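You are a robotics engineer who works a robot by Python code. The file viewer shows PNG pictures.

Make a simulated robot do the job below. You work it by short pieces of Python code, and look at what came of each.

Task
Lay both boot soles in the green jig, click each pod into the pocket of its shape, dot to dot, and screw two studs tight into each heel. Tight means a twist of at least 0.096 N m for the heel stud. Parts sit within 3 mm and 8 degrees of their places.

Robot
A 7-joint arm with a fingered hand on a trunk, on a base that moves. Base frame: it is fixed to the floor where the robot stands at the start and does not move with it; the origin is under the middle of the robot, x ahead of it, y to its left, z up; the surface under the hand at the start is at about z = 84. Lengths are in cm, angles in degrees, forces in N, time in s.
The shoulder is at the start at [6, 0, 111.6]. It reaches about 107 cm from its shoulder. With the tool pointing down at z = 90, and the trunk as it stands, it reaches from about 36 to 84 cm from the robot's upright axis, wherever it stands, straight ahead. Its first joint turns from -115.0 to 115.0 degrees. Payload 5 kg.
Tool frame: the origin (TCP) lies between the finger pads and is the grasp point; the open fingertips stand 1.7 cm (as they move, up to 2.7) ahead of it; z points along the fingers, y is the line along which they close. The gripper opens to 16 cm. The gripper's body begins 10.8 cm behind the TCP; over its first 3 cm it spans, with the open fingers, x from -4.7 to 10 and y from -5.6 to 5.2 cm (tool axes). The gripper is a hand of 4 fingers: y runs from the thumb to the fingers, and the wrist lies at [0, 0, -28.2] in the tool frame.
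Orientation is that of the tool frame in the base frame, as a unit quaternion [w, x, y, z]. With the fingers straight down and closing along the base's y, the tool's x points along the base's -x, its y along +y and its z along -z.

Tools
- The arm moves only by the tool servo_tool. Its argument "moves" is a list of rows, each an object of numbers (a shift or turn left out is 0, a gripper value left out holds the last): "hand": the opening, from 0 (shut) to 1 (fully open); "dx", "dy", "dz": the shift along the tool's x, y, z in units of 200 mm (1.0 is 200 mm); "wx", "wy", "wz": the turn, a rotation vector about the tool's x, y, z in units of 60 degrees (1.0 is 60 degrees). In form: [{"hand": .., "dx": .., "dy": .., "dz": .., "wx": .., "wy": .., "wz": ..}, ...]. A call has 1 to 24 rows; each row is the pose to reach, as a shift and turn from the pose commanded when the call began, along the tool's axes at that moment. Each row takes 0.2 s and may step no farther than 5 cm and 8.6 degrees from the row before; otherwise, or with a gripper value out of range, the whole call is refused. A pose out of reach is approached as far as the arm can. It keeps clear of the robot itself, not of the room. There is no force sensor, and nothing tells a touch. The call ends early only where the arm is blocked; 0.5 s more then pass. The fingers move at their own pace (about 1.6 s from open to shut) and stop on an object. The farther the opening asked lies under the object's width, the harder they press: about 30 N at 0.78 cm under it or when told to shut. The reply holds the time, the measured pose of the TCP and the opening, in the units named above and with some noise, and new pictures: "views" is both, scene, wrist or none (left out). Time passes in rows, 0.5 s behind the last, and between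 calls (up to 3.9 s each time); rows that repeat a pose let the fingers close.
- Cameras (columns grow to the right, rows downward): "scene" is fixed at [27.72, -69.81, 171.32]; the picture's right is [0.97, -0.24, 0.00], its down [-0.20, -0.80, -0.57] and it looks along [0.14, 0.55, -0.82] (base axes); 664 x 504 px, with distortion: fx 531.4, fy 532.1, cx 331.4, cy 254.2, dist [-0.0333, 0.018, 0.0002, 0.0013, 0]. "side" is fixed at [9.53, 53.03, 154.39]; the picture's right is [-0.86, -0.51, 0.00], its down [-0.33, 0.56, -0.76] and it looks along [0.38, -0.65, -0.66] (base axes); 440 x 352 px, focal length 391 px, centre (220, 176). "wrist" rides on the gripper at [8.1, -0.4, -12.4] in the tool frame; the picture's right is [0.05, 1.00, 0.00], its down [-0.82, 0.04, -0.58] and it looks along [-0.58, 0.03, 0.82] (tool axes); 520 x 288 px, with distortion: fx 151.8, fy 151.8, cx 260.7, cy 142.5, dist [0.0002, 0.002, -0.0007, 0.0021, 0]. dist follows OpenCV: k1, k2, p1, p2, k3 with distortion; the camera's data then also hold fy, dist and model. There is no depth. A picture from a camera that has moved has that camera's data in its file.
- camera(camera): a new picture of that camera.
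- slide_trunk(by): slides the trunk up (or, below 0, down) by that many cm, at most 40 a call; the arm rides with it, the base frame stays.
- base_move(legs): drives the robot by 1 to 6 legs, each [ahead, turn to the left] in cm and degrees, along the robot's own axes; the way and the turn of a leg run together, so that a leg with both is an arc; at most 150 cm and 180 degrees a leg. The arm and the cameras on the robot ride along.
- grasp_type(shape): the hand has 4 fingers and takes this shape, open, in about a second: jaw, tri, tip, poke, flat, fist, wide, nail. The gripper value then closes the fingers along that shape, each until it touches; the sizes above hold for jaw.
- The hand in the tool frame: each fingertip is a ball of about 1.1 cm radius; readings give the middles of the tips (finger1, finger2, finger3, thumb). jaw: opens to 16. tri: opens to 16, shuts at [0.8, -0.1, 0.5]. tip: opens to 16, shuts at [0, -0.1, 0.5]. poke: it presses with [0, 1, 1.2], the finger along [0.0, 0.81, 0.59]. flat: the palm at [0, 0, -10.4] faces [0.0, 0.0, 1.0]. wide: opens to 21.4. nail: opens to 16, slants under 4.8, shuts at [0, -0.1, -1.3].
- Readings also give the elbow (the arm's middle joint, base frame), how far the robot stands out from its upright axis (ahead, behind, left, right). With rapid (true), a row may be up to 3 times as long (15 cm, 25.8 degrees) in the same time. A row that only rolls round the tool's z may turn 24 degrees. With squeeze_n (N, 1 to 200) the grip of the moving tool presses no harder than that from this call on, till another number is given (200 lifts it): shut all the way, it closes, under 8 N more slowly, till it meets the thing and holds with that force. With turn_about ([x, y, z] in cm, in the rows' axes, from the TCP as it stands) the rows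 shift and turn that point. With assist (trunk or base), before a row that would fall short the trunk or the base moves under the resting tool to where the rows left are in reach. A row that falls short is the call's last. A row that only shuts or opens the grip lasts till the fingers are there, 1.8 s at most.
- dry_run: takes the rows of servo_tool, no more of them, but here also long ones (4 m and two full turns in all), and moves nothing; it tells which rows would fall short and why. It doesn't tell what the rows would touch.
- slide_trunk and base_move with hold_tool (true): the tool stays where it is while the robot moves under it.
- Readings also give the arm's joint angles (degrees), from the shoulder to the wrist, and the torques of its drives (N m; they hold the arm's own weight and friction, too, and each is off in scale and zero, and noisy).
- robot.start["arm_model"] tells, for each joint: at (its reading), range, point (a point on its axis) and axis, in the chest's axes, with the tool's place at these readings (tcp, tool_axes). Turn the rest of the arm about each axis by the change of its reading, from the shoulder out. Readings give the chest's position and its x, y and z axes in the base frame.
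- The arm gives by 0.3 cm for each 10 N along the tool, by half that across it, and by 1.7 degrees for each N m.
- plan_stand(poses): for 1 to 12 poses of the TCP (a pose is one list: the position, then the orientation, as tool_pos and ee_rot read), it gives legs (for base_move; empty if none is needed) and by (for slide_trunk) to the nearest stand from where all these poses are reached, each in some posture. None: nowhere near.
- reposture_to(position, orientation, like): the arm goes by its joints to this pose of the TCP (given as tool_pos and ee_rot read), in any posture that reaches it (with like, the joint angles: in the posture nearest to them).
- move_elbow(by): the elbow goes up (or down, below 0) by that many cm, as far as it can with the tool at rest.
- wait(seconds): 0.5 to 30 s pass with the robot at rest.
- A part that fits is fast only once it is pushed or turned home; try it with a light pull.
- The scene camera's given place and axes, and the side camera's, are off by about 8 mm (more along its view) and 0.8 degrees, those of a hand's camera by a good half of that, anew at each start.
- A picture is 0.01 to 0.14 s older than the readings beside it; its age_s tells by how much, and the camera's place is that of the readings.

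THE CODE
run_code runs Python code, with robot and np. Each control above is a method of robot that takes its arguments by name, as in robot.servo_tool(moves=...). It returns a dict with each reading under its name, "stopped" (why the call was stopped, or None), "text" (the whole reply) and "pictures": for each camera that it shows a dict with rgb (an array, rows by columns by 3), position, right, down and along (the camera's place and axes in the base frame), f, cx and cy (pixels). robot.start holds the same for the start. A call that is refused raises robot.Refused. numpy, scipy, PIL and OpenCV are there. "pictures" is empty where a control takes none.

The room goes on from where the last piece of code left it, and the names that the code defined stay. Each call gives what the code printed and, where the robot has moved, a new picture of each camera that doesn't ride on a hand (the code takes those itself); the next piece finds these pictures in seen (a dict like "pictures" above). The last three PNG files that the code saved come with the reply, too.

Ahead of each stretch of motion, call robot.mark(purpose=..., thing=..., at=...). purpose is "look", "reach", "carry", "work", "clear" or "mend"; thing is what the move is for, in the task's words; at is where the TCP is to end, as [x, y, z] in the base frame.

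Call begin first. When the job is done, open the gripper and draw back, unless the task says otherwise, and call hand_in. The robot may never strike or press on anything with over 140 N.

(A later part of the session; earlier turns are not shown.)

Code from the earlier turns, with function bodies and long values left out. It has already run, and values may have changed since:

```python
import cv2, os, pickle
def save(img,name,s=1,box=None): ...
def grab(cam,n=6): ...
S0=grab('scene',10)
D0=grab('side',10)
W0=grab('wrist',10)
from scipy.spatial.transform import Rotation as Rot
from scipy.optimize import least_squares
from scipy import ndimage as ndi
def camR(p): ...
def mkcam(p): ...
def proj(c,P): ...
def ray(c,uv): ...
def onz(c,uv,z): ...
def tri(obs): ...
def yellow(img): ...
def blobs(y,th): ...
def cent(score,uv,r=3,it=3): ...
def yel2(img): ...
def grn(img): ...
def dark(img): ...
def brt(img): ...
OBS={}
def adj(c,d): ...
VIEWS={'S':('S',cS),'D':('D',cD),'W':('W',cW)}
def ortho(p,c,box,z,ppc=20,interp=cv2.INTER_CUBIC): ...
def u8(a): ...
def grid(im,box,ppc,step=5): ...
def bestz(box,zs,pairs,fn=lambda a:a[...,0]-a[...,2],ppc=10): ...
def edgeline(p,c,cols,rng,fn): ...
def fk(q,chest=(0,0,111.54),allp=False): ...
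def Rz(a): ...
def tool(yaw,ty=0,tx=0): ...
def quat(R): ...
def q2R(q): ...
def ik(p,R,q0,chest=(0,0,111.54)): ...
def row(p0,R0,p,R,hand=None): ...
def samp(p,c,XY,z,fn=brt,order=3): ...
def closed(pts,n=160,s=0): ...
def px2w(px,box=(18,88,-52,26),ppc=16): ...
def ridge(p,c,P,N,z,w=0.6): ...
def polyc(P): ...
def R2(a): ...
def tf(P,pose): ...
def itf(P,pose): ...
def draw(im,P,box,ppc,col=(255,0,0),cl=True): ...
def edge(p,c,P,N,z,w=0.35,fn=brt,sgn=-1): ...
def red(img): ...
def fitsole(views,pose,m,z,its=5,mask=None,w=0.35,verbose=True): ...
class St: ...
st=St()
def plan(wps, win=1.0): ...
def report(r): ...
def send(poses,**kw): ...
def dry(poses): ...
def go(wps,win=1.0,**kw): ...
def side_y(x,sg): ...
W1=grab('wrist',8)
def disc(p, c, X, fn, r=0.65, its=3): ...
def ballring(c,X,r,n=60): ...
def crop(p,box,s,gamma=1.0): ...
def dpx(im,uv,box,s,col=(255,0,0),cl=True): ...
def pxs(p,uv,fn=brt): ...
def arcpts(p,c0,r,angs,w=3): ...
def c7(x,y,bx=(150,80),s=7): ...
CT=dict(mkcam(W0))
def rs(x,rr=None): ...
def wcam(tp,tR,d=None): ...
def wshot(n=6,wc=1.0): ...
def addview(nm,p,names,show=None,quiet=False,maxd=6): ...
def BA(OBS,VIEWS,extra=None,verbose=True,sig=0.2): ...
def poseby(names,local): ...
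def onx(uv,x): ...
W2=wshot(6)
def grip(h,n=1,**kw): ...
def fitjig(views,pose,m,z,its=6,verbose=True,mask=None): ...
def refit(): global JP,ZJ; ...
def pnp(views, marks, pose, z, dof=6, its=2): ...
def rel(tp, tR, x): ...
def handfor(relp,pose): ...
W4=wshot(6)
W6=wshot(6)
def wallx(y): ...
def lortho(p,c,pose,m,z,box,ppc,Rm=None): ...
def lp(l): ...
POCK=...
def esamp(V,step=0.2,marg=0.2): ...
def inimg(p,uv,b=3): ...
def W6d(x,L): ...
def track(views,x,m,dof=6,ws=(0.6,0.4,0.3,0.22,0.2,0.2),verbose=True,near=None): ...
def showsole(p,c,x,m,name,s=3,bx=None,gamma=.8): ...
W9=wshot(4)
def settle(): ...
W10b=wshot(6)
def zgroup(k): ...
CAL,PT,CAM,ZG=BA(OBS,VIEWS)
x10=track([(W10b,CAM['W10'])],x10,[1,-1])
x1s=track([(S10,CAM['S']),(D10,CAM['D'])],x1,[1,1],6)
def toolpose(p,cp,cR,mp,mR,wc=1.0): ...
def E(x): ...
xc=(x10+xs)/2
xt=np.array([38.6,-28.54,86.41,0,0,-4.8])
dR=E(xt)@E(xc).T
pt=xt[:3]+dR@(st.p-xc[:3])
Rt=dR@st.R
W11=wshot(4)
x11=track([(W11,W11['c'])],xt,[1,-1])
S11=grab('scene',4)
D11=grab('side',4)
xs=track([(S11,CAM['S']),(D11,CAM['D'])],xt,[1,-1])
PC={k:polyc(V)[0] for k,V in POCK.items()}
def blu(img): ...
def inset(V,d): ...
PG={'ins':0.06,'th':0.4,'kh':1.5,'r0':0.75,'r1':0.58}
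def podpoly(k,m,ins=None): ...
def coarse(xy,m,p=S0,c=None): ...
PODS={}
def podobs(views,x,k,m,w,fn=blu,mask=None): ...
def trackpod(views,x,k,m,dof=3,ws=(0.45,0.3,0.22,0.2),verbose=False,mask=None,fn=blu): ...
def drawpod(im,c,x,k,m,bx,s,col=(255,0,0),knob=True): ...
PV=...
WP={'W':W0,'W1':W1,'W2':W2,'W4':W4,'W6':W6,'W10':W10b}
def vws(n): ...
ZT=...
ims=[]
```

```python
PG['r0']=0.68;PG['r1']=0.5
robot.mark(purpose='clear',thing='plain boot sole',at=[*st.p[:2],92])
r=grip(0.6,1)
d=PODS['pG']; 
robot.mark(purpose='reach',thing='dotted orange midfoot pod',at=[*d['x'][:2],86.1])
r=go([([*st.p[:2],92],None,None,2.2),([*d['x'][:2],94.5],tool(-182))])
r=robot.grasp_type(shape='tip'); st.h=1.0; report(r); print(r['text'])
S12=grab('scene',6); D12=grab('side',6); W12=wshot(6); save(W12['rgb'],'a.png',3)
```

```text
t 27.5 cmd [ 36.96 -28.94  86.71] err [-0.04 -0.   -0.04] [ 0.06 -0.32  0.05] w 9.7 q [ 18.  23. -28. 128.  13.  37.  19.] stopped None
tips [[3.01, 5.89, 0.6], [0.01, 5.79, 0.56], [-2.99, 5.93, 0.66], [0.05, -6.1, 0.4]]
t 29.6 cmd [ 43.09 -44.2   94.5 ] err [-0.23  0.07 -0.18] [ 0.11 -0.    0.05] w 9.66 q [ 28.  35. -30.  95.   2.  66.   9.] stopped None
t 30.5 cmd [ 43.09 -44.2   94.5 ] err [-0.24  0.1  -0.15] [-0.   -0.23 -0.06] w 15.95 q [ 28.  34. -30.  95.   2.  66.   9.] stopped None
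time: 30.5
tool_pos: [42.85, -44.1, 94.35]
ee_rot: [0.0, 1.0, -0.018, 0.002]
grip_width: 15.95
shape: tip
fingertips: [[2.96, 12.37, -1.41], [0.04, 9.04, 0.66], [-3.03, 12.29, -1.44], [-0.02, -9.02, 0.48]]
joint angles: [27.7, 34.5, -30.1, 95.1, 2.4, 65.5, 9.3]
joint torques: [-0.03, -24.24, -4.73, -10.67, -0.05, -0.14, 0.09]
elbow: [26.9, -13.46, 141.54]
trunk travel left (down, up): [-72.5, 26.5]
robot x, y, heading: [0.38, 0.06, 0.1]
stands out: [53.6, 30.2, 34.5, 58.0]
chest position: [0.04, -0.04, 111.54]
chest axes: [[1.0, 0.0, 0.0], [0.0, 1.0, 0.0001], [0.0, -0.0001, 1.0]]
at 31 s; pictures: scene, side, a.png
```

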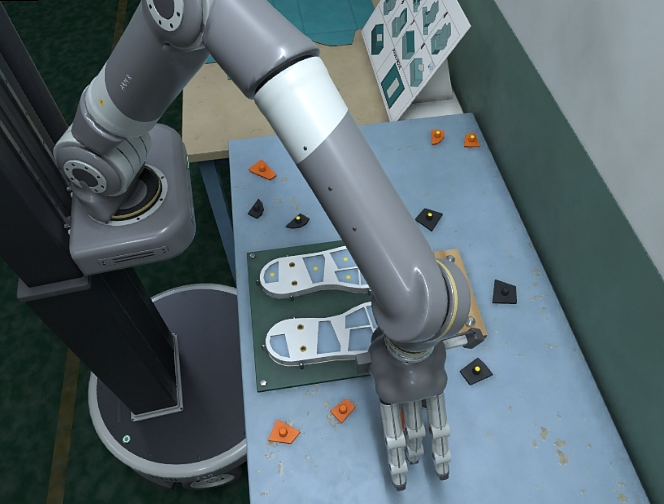

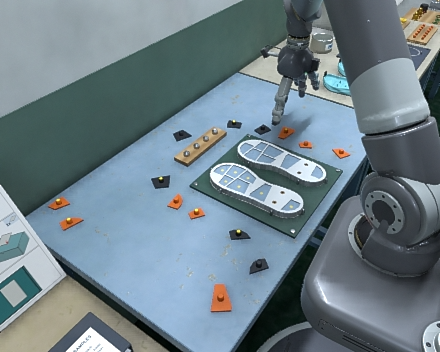

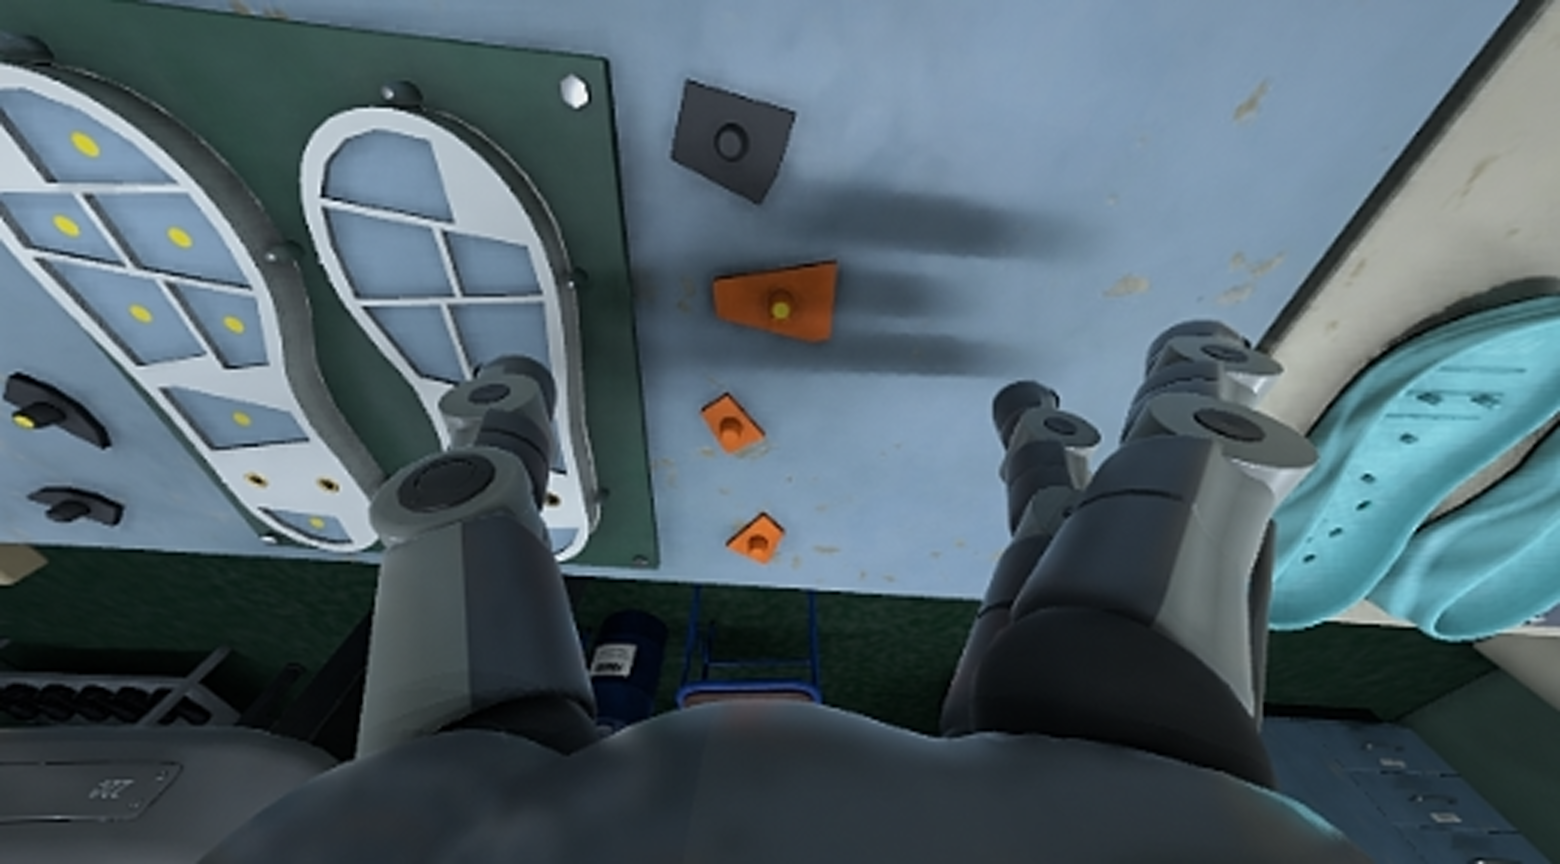

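```python
W12['tp'],W12['tR']=toolpose(W12,st.p,st.R,st.mp,st.mR,0.01); print(W12['tp']-st.p)
addview('W12',W12,['eheel','emid','ef1','ef2','ef3','ef4','etoe','pE','pG','j3'])
CAL,PT,CAM,ZG=BA(OBS,VIEWS); refit(); WP['W12']=W12
SX=[track([(S12,CAM['S']),(D12,CAM['D'])],x1s,[1,1],4),track([(S12,CAM['S']),(D12,CAM['D'])],xt,[1,-1],4)]
for x in SX: x[3:5]=0
SX=[track([(W12,CAM['W12'])],SX[0],[1,1],4),track([(W12,CAM['W12'])],SX[1],[1,-1],4)]
for n in('qe','qf','qg','pG','qb'): PV[n].append('W12')
ZT=ZG['zp']-1.52
for n,d in PODS.items(): d['x'][2]=ZT; d['x']=trackpod(vws(n),d['x'],d['k'],d['m'])
print(ZT,PODS['pG']['x'])
ims=[crop(W2,(10,200,125,250),12,.8),crop(W1,(60,165,175,215),12,.8)]
save(np.vstack(ims),'a.png')
save(np.hstack([crop(W9,(180,175,240,245),10,.8),crop(W6,(190,155,250,225),10,.8)]),'b.png')
```

```text
[-0.195  0.229 -0.143]
eheel [ 0.  -0.1]; emid [0.2 0.1]; ef1 [0.2 0.1]; ef2 [0.2 0.1]; ef3 [0.2 0.1]; ef4 [ 0.1 -0. ]; etoe [0.2 0.3]; pE [ 0.1 -0. ]; pG [ 0.  -0.1]; j3 [-0.4 -0.3]; 
S [ 0.125 -0.384  0.613 -0.014 -1.086 -0.114]
D [ 0.491  0.385  0.319 -0.067 -0.159  0.25 ]
W [ 0.518  0.165 -0.388  0.336 -0.525  0.285]
sdW [0.034 0.037 0.065 0.067 0.074 0.083] {'zd': 85.222, 'ze': 86.046, 'zh': 85.581, 'zj': 84.875, 'zp': 85.426} sdX [0.033 0.044 0.076]
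pw [[ 0.024  0.064  0.073  0.03   0.029 -0.047]
 [-0.032 -0.025 -0.087  0.003 -0.013  0.036]
 [ 0.01  -0.033  0.01   0.009  0.078  0.018]
 [ 0.006 -0.019  0.013 -0.023 -0.014  0.05 ]
 [ 0.044  0.002 -0.015 -0.009 -0.031 -0.013]
 [-0.023  0.003 -0.011 -0.    -0.013  0.013]]
S 0.10 j4; D 0.21 j4; W 0.07 j3; W1 0.10 j2; W2 0.07 h1b; W4 0.04 pD; W6 0.07 pF; W10 0.04 pE; W12 0.06 j3
jig [ 39.774 -14.778  -4.88 ] mad 0.038 394
jig [ 38.517 -28.514  -4.787] mad 0.043 384
ZJ 84.66
track [ 39.695 -14.798  86.396  -0.458   0.012  -4.705] mad 0.1 830
track [ 38.582 -28.41   86.412   0.      0.     -4.877] mad 0.1 832
track [ 39.684 -14.761  86.364   0.      0.     -4.627] mad 0.13 456
track [ 38.565 -28.389  86.35    0.      0.     -4.881] mad 0.15 400
83.9063041713373 [ 43.086 -44.18   83.906   0.      0.    177.376]
at 31 s; pictures: a.png, b.png
```

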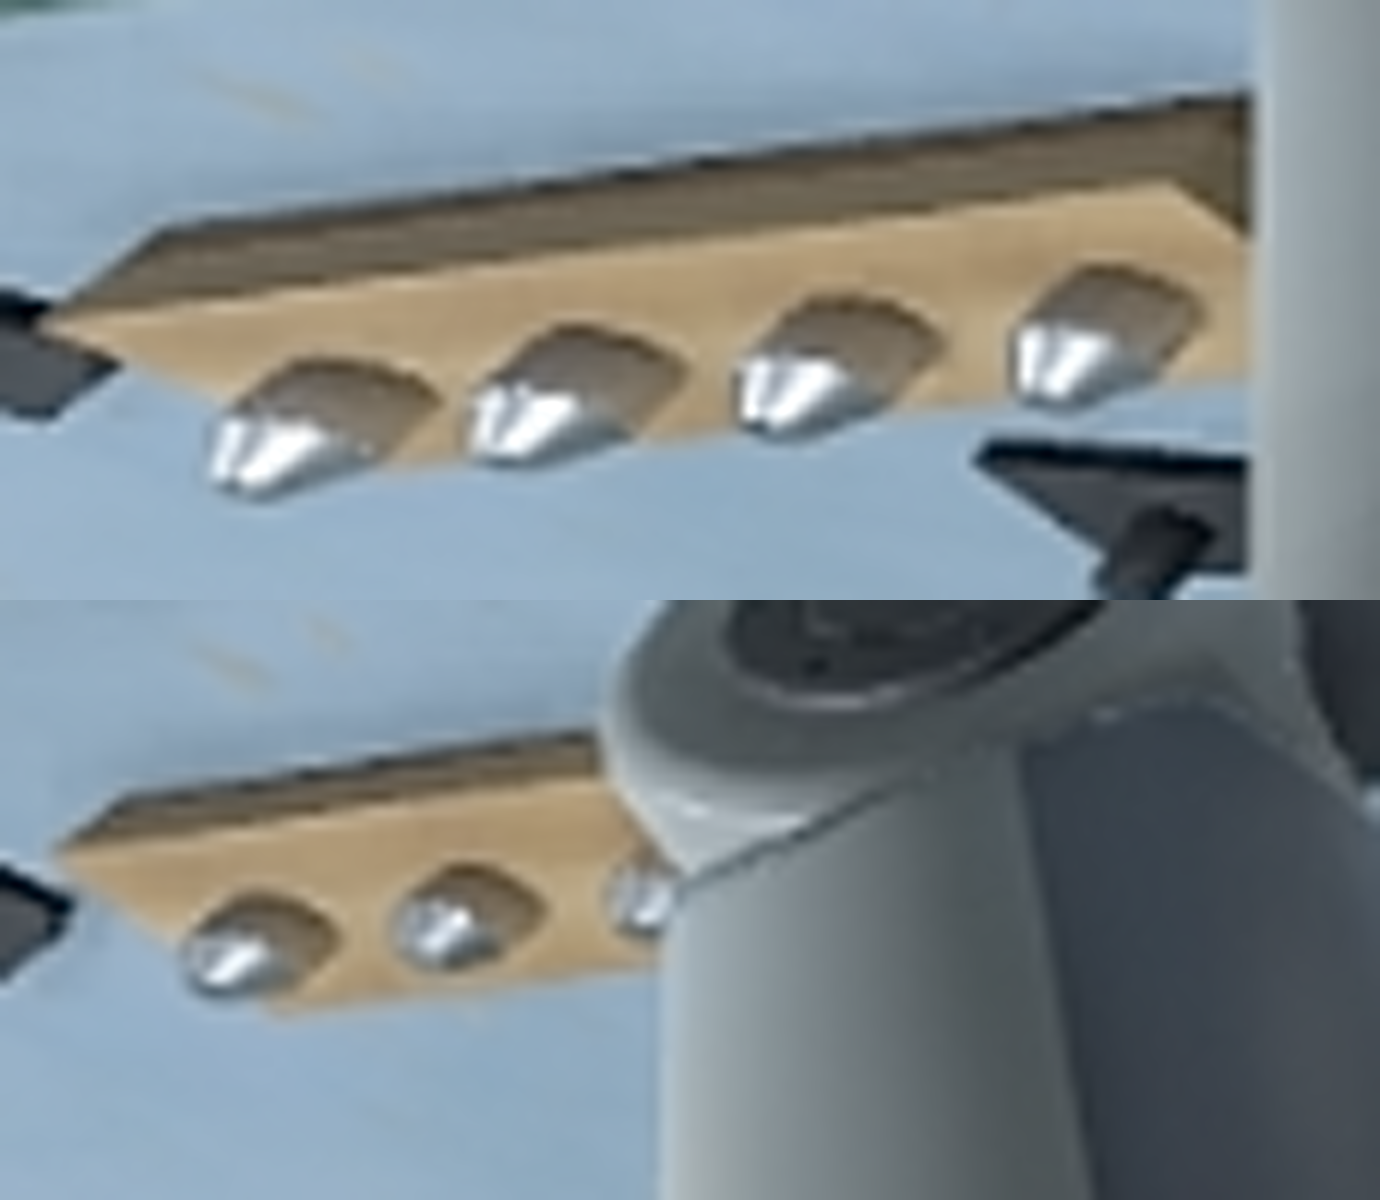

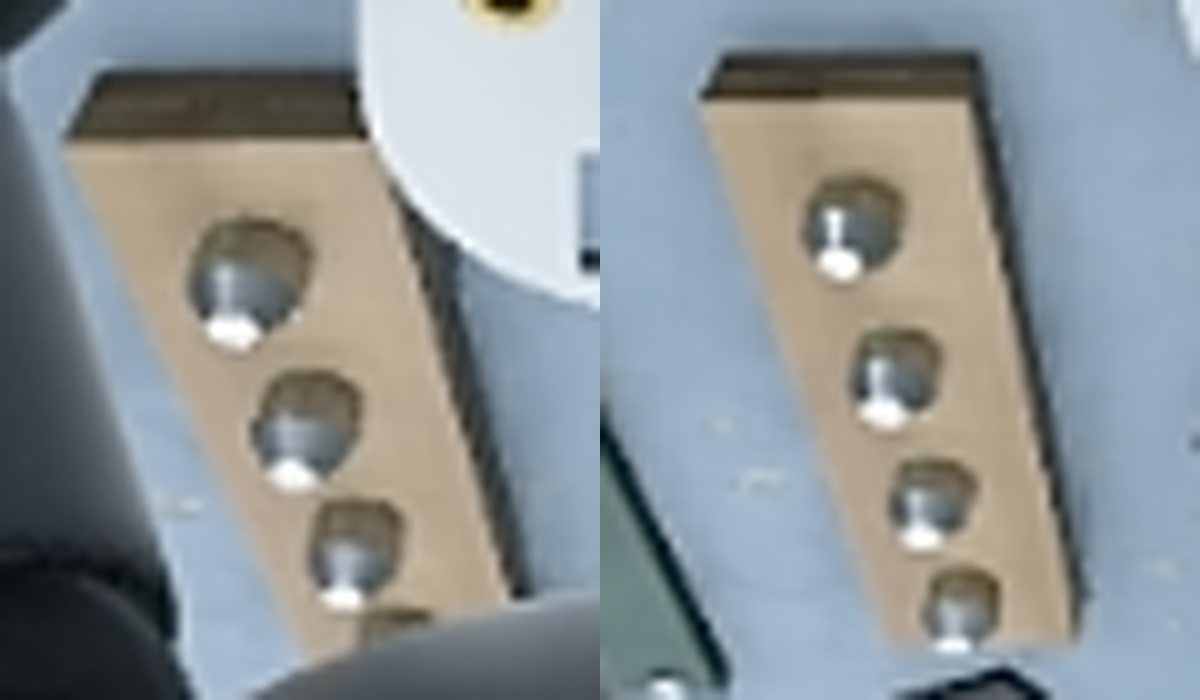

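```python
save(crop(S12,(350,0,500,160),8,.9),'a.png'); save(crop(D12,(0,170,110,352),6,.9),'b.png'); save(crop(W0,(310,90,520,240),7,.8),'c.png')
```

```text
at 31 s; pictures: a.png, b.png, c.png
```

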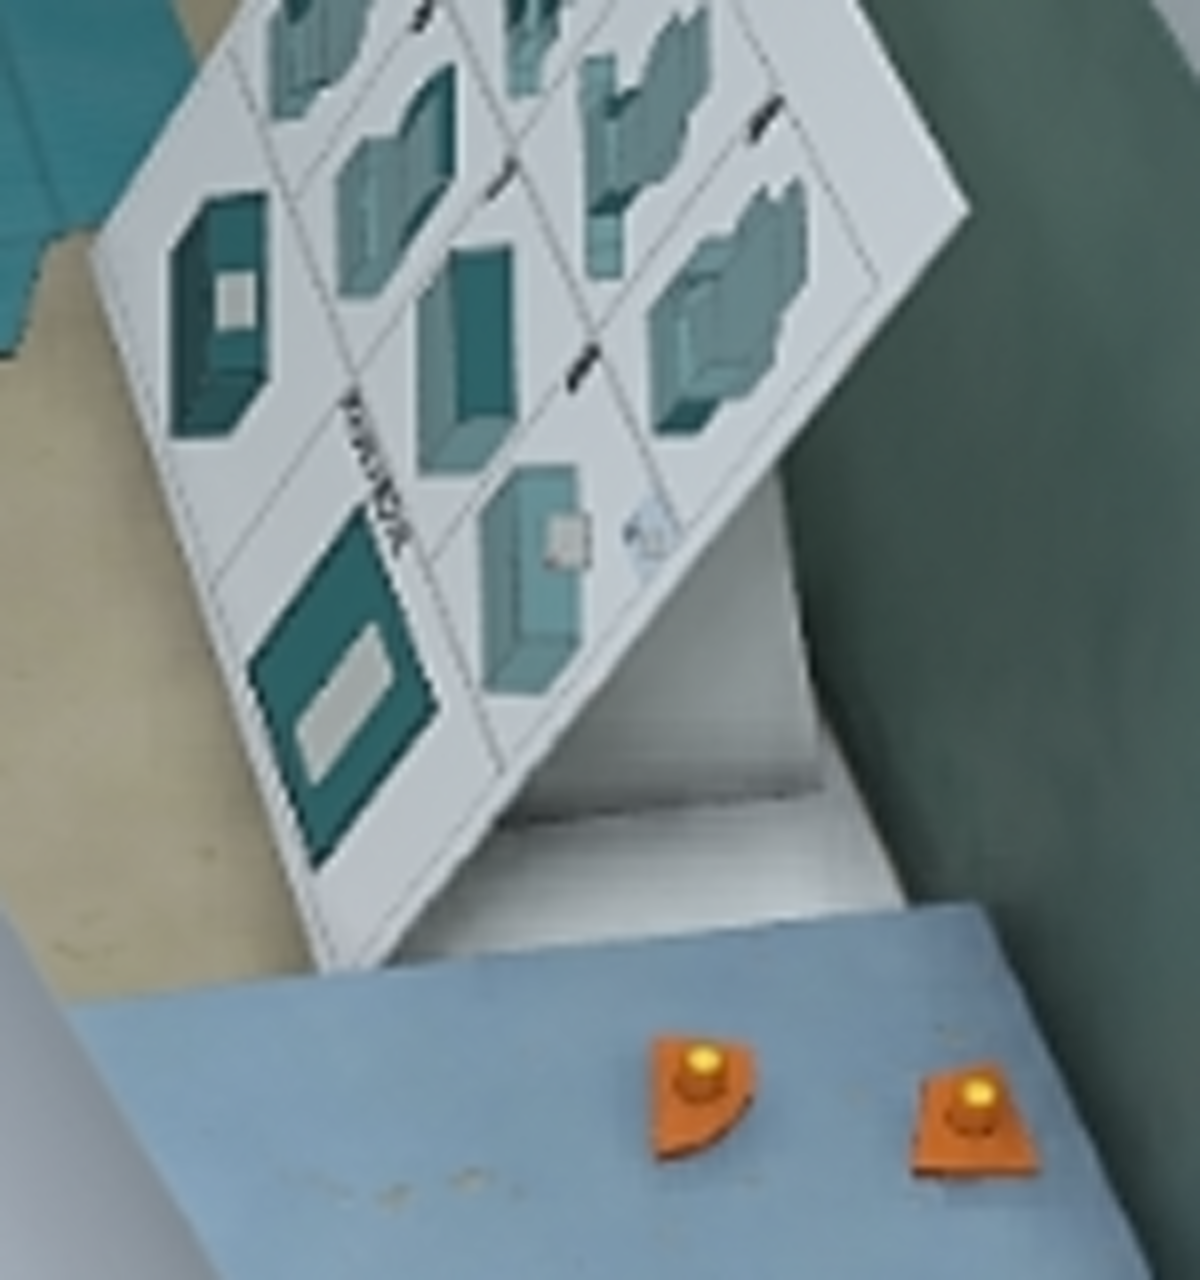

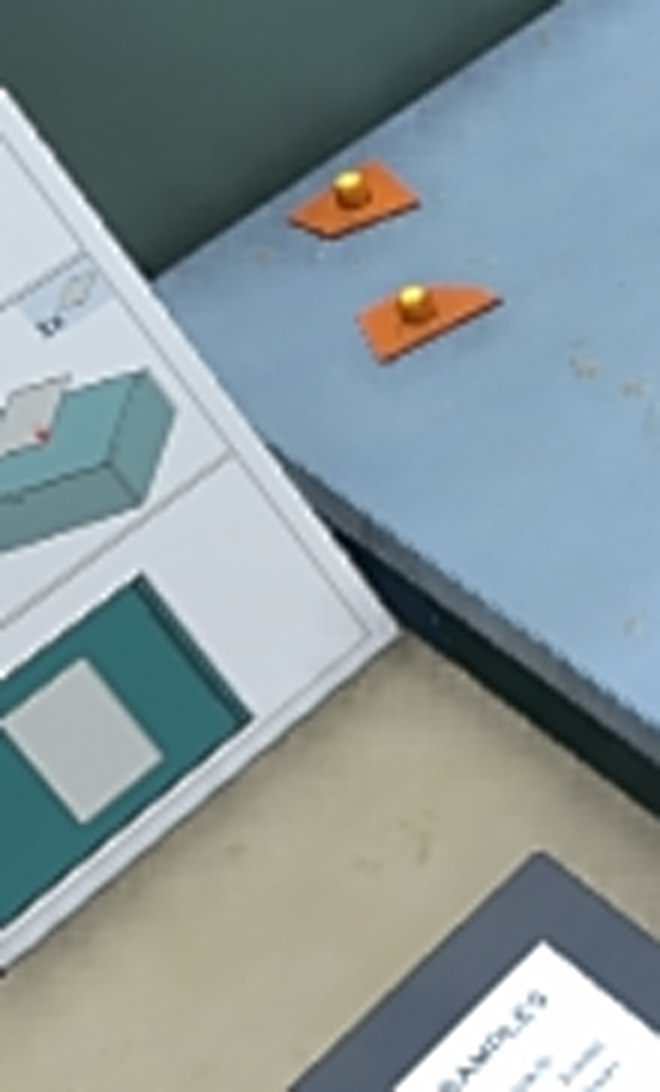

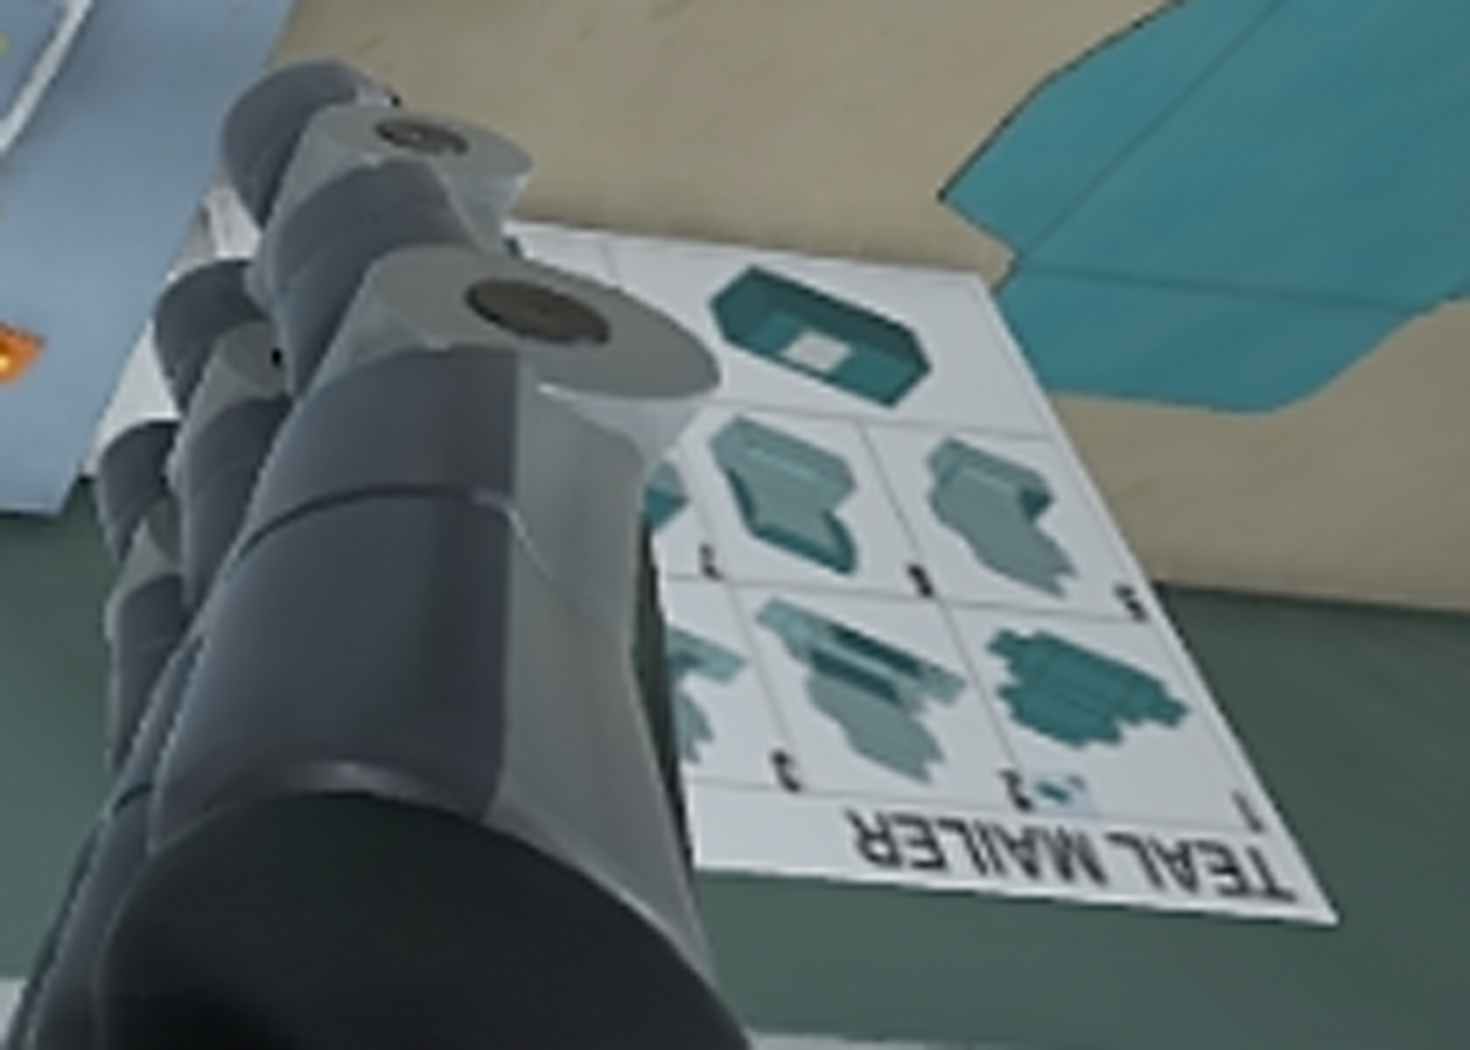

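```python
cs=lambda x,y:c7(x,y,(350,0),8); cd=lambda x,y:c7(x,y,(0,170),6); cw=lambda x,y:c7(x,y,(310,90),7)
print('teal corner',tri([(CAM['S'],cs(316,872)),(CAM['D'],cd(254,718))]),'teal2',tri([(CAM['S'],cs(440,706)),(CAM['D'],cd(143,573))]))
print('far bottom',tri([(CAM['S'],cs(88,256)),(CAM['W'],cw(975,273))]))
# near edge: two planes
def plane(c,a,b): n=np.cross(ray(c,np.array(a)),ray(c,np.array(b))); n/=np.linalg.norm(n); return n,n@c['C']
p1=plane(CAM['S'],cs(972,210),cs(385,965)); p2=plane(CAM['D'],cd(5,85),cd(402,628))
for z in(80,85,88,92,96,100,104): print(z,np.linalg.solve([p1[0][:2],p2[0][:2]],[p1[1]-p1[0][2]*z,p2[1]-p2[0][2]*z]))
v=ray(CAM['S'],np.array(cs(972,210))); print('top',CAM['S']['C']+v*(p2[1]-p2[0]@CAM['S']['C'])/(p2[0]@v))
v=ray(CAM['D'],np.array(cd(402,628))); B=CAM['D']['C']+v*(p1[1]-p1[0]@CAM['D']['C'])/(p1[0]@v); print('bottom',B)
print('prop foot',onz(CAM['S'],np.array([cs(820,790),cs(500,828)]),B[2]))
print('table corner',onz(CAM['S'],np.array([cs(980,903),cs(70,1010)]),ZT))
sb_=lambda x,y:c7(x,y,(420,240),8)
BC=[tri([(CAM['S'],sb_(112,102)),(CAM['W6'],c7(103,100,(190,155),10)),(CAM['W2'],c7(1170,182,(10,200),12))]),
tri([(CAM['S'],sb_(310,70)),(CAM['W6'],c7(368,98,(190,155),10))]),
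tri([(CAM['S'],sb_(316,793)),(CAM['W2'],c7(45,328,(10,200),12))]),tri([(CAM['S'],sb_(541,757)),(CAM['W6'],c7(478,640,(190,155),10))])]
print(np.array(BC))
print([tri([(CAM['S'],sb_(*a)),(CAM['W6'],c7(*b,(190,155),10))]) for a,b in(((247,136),(240,264)),((297,296),(281,412)),((351,459),(321,537)),((408,630),(353,645)))])
```

```text
teal corner [65.878 31.832 81.376] teal2 [69.256 31.548 87.267]
far bottom [68.656 69.166 79.519]
80 [64.837 26.115]
85 [67.719 25.878]
88 [69.448 25.736]
92 [71.753 25.547]
96 [74.059 25.358]
100 [76.364 25.169]
104 [78.67 24.98]
top [ 79.988  24.872 106.287]
bottom [65.005 26.101 80.292]
prop foot [[83.464 32.897 80.292]
 [72.766 33.667 80.292]]
table corner [[84.08  22.645 83.906]
 [55.868 24.856 83.906]]
[[ 60.281 -15.251  85.104]
 [ 65.282 -15.608  85.215]
 [ 58.503 -33.996  85.164]
 [ 63.444 -34.413  85.19 ]]
[array([ 62.478, -18.051,  86.764]), array([ 61.988, -22.573,  86.722]), array([ 61.606, -27.015,  86.728]), array([ 61.2  , -31.447,  86.763])]
at 31 s; pictures: none, as the robot has not moved
```

```python
STUD=np.array([[62.5,-18.05],[62.05,-22.55],[61.65,-27.0],[61.22,-31.47]]); ZB=85.15
d=PODS['pG']; off=np.array([-0.21,0.15,-0.15])
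tgt=np.r_[d['x'][:2],88.2]-off
r=go([(tgt,None,2.6/16,1.1)],squeeze_n=15)
print(r['fingertips'])
W13=wshot(6,0.01); print(W13['tp']); save(W13['rgb'],'a.png',3)
S13=grab('scene',4); D13=grab('side',4); save(np.hstack([crop(S13,(350,360,470,504),6,.7),crop(D13,(240,50,336,158),8,.7)]),'b.png')
```

```text
t 32.4 cmd [ 43.3  -44.33  88.35] err [ 0.04 -0.04  0.01] [ 0.11 -0.23 -0.06] w 7.04 q [ 30.  40. -28.  96.   8.  58.   9.] stopped None
[[2.98, 12.27, -1.35], [-0.02, 3.82, 0.62], [-2.94, 12.32, -1.29], [-0.03, -5.59, 0.46]]
[ 43.141 -44.141  88.419]
at 33 s; pictures: scene, side, a.png, b.png
```

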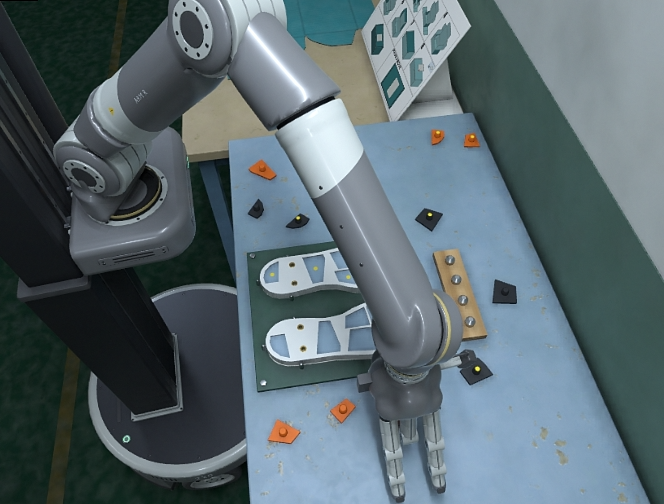

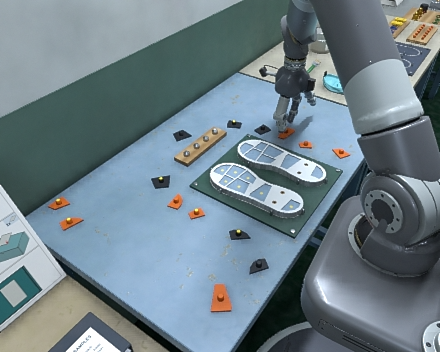

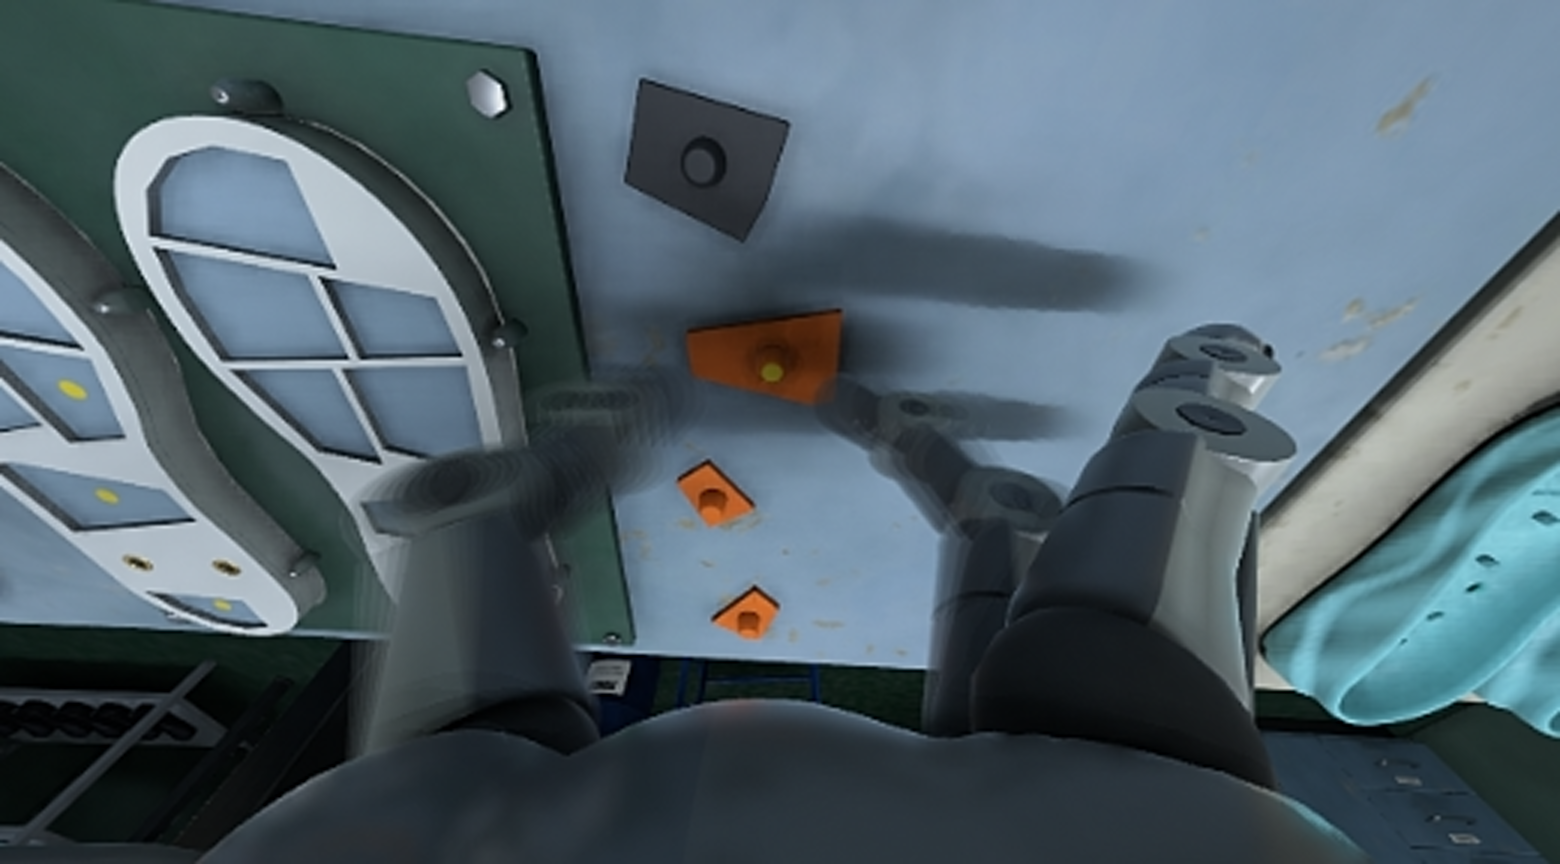

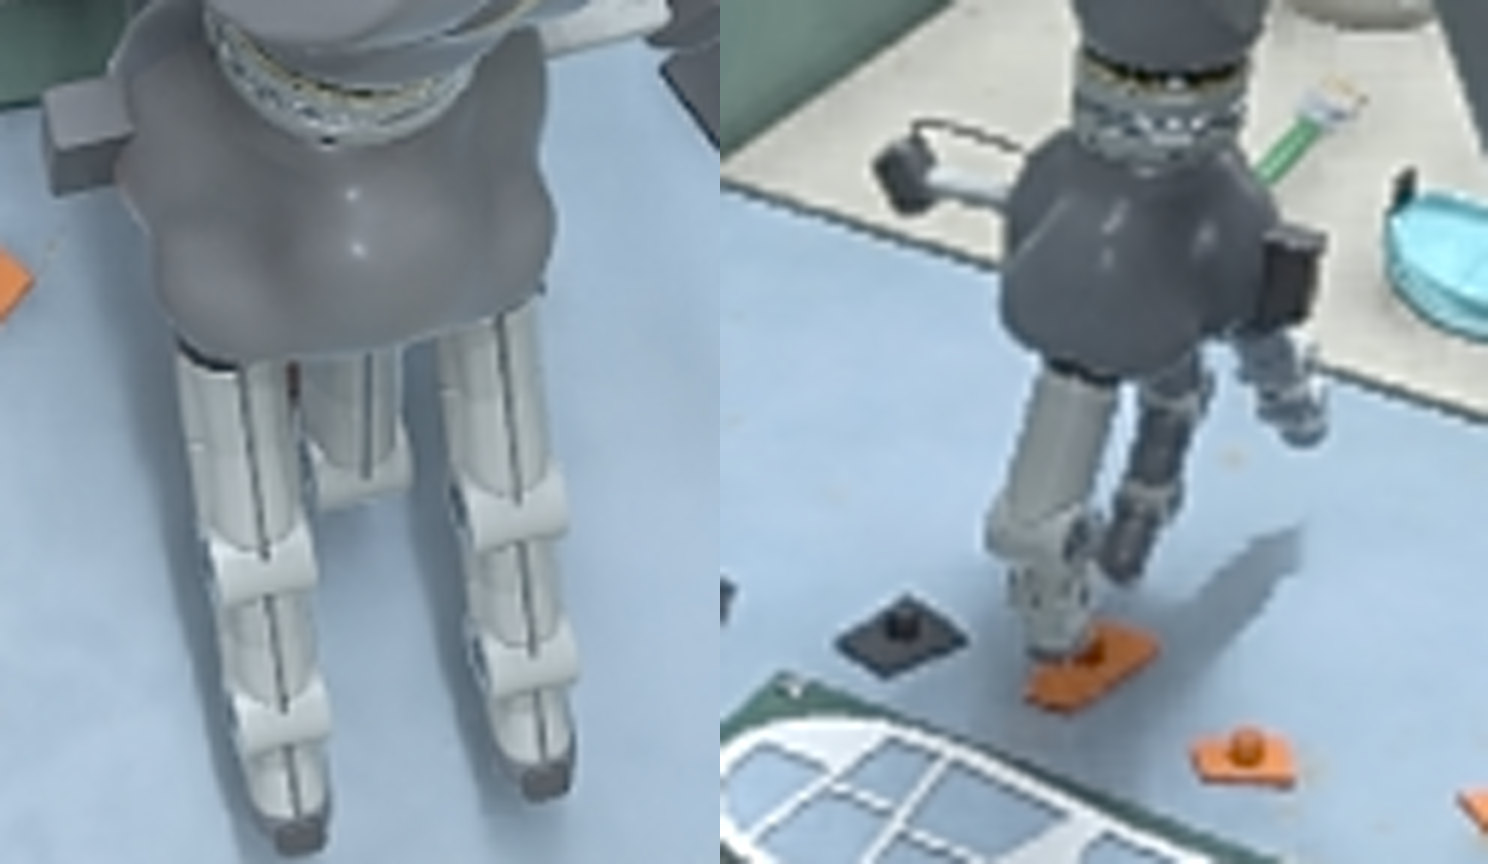

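```python
def settle():
    last=None
    for i in range(25):
        p=robot.camera(camera='wrist')['pictures']['wrist']; g=cv2.GaussianBlur(p['rgb'].astype(np.float32).mean(2),(0,0),2.0)
        if last is not None and np.abs(p['position']-last[0]).max()<1e-9 and np.abs(g-g.mean()-last[1]).max()<7: break
        last=(p['position'],g-g.mean())
    return i
def wshot(n=6,wc=1.0):
    k=settle(); p=grab('wrist',n); p['tp'],p['tR']=toolpose(p,st.p,st.R,st.mp,st.mR,wc); p['c0']=wcam(p['tp'],p['tR']); p['c']=adj(p['c0'],CAL['W']); p['cp'],p['cR'],p['mp'],p['mR']=st.p.copy(),st.R.copy(),st.mp.copy(),st.mR.copy(); p['k']=k; return p
W13=wshot(6,1); print(W13['k'],W13['position']); save(W13['rgb'],'a.png',3)
addview('W13',W13,['eheel','emid','ef1','ef2','pG','j3']); WP['W13']=W13
cT=adj(CT,CAL['W'])
def tool_from_cam(c):
    R=c['R'].T@cT['R']; return c['C']-R@cT['C'],R
def pnpcam(v):
    ks=[k for k in OBS if v in OBS[k] and k[0]!='j']; X=np.array([PT[k] for k in ks]); uv=np.array([OBS[k][v] for k in ks]); c0=adj(VIEWS[v][1],CAL['W'])
    s=least_squares(lambda d:np.r_[(proj(adj(c0,d),X)-uv).ravel()/0.08,d/[.3,.3,.3,.25,.25,.25]],np.zeros(6)); return adj(c0,s.x)
for t_,(cp,cR,r) in enumerate(st.log): print(t_,r['time'],cp.round(2),(np.array(r['tool_pos'])-cp).round(2))
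for v,li in(('W1',0),('W2',1),('W4',3),('W6',6),('W10',10),('W12',14),('W13',15)):
    cp,cR,r=st.log[li]; cp=cp+([0.08,-0.04,0.02] if li<=10 else 0); tp,tR=tool_from_cam(pnpcam(v)); w=WP[v]; Rc=camR(w).T@CT['R']
    print(v,'true-cmd',(tp-cp).round(2),'true-meas',(tp-r['tool_pos']).round(2),'true-cam',(tp-(w['position']-tR@CT['C'])).round(2),'rot',np.degrees(Rot.from_matrix(tR@cR.T).as_rotvec()).round(2),np.degrees(Rot.from_matrix(tR@Rc.T).as_rotvec()).round(2))
```

```text
1 [ 51.26 -44.09 100.84]
eheel [-1.1  0.4]; emid [-1.2  0.4]; ef2 [-1.5  0.3]; pG [-0.4  0.2]; j3 [-0.3  0.1]; 
0 2.2 [52.62 12.7  94.  ] [ 0.12 -0.13  0.09]
1 3.6 [52.26 13.03 85.8 ] [ 0.02  0.07 -0.06]
2 5.2 [52.26 13.03 85.8 ] [ 0.01  0.06 -0.03]
3 8.4 [ 38.3  -14.25  88.9 ] [ 0.14 -0.06  0.03]
4 9.6 [ 38.27 -14.2   86.55] [ 0.12 -0.03  0.08]
5 11.1 [ 38.27 -14.2   86.55] [ 0.14 -0.05  0.04]
6 14.9 [72.38 -5.29 93.  ] [ 0.06  0.02 -0.01]
7 16.4 [73.03 -5.31 85.85] [ 0.12 -0.05  0.25]
8 19.9 [73.03 -5.31 85.85] [ 0.09 -0.08  0.04]
9 21.2 [72.73 -5.31 87.6 ] [ 0.02 -0.03  0.07]
10 24.7 [ 37.09 -29.04  89.4 ] [ 0.12 -0.29 -0.02]
11 26.0 [ 36.96 -28.94  86.71] [-0.07 -0.04 -0.04]
12 27.5 [ 36.96 -28.94  86.71] [-0.04 -0.   -0.04]
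13 29.6 [ 43.09 -44.2   94.5 ] [-0.23  0.07 -0.18]
14 30.5 [ 43.09 -44.2   94.5 ] [-0.24  0.1  -0.15]
15 32.4 [ 43.3  -44.33  88.35] [ 0.04 -0.04  0.01]
W1 true-cmd [ 0.06 -0.02  0.01] true-meas [ 0.02  0.08 -0.06] true-cam [ 0.21 -0.01 -0.  ] rot [-0.07  0.06 -0.01] [-0.01  0.18  0.09]
W2 true-cmd [-0.19  0.08  0.03] true-meas [-0.13 -0.03  0.11] true-cam [-0.03 -0.08  0.1 ] rot [ 0.19 -0.07 -0.15] [0.17 0.04 0.03]
W4 true-cmd [-0.06  0.05 -0.04] true-meas [-0.12  0.07 -0.05] true-cam [-0.   -0.01 -0.03] rot [ 0.18 -0.14 -0.25] [0.03 0.02 0.09]
W6 true-cmd [-0.04  0.06 -0.08] true-meas [-0.02 -0.   -0.05] true-cam [-0.01  0.01  0.01] rot [-0.13  0.1  -0.03] [-0.17 -0.06 -0.11]
W10 true-cmd [ 0.03 -0.03 -0.02] true-meas [-0.01  0.22  0.02] true-cam [-0.01 -0.07  0.02] rot [ 0.23 -0.06  0.11] [ 0.06  0.01 -0.04]
W12 true-cmd [-0.18  0.26 -0.11] true-meas [0.06 0.16 0.04] true-cam [0.02 0.04 0.03] rot [-0.03 -0.13 -0.05] [-0.05  0.   -0.01]
W13 true-cmd [-0.12  0.1   0.03] true-meas [-0.17  0.14  0.02] true-cam [ 0.04 -0.06 -0.05] rot [-0.01 -0.16 -0.01] [-0.09 -0.04  0.06]
at 33 s; pictures: a.png
```

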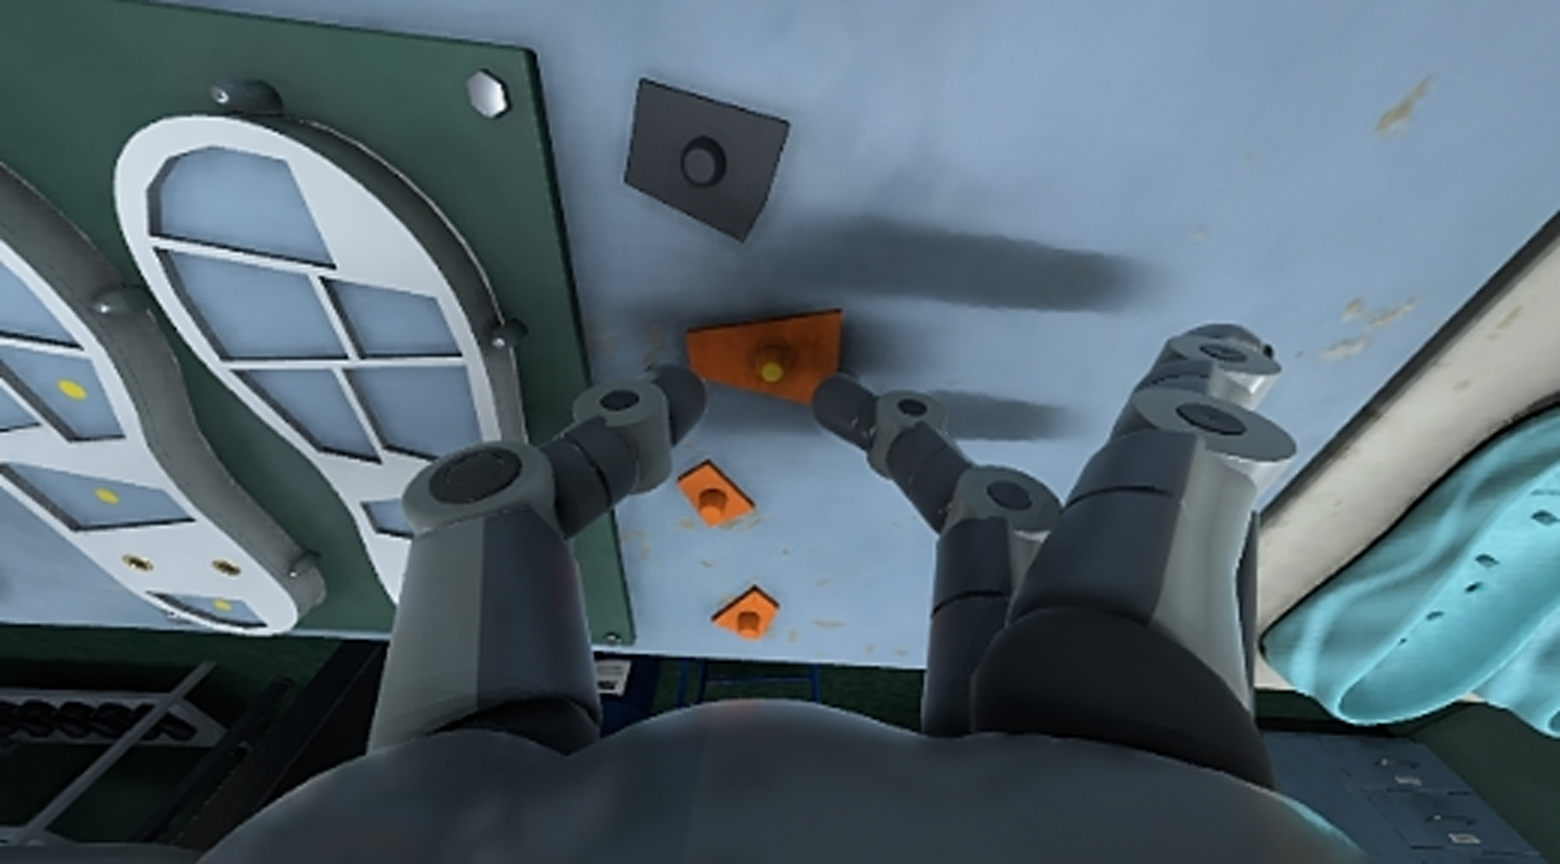

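```python
def fitball(p,T,rad,angs,dz=False):
    # ball centre (tool frame) from its outline; x and y free (or y only)
    T=np.array(T,float)
    for it in range(3):
        ring=ballring(cT,T,rad,73); c0=ring.mean(0); a=np.degrees(np.arctan2(-(ring-c0)[:,1],(ring-c0)[:,0]))
        k=((a-angs[0])%360)<=(angs[1]-angs[0]); N=(ring-c0)[k]; N/=np.linalg.norm(N,axis=1)[:,None]; t=np.arange(-2.5,2.51,.1)
        uv=ring[k][:,None]+t[None,:,None]*N[:,None]; g=np.sqrt(sum(np.gradient(pxs(p,uv,f),axis=1)**2 for f in(red,grn,blu))); wt=np.clip(g-.7*g.max(1)[:,None],0,None)+1e-12
        A=ring[k]+((wt*t).sum(1)/wt.sum(1))[:,None]*N; v=ray(cT,A)
        s=least_squares(lambda y:np.linalg.norm(np.cross(v,np.r_[y,T[2]]-cT['C']),axis=1)-rad,T[:2],loss='cauchy',f_scale=.03); T[:2]=s.x
    return T
tf2=fitball(W13,[0,2.4,.62],.985,(80,230)); tth=fitball(W13,[0,-2.6,.44],1.205,(-50,100)); print(tf2,tth)
d=PODS['pG']; xw=trackpod([(W13,W13['c'])],d['x'],'mid',1,3,verbose=True); x4=trackpod([(W13,W13['c'])],xw,'mid',1,4,verbose=True)
print('in tool',W13['tR'].T@(xw[:3]-W13['tp']),W13['tR'].T@(x4[:3]-W13['tp']))
bx=(200,90,320,160); im=crop(W13,bx,12,.6); dpx(im,ballring(cT,tf2,.985),bx,12); dpx(im,ballring(cT,tth,1.205),bx,12); drawpod(im,W13['c'],xw,'mid',1,bx,12,(0,0,255)); save(im,'a.png')
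```

```text
[0.061 2.378 0.62 ] [-0.419 -2.451  0.44 ]
pod [ 43.063 -44.118  83.906   0.      0.    177.248] mad 0.11 85
pod [ 43.116 -44.171  84.025   0.      0.    177.243] mad 0.11 85
in tool [-0.114 -0.057  4.508] [-0.059 -0.006  4.39 ]
at 33 s; pictures: a.png
```

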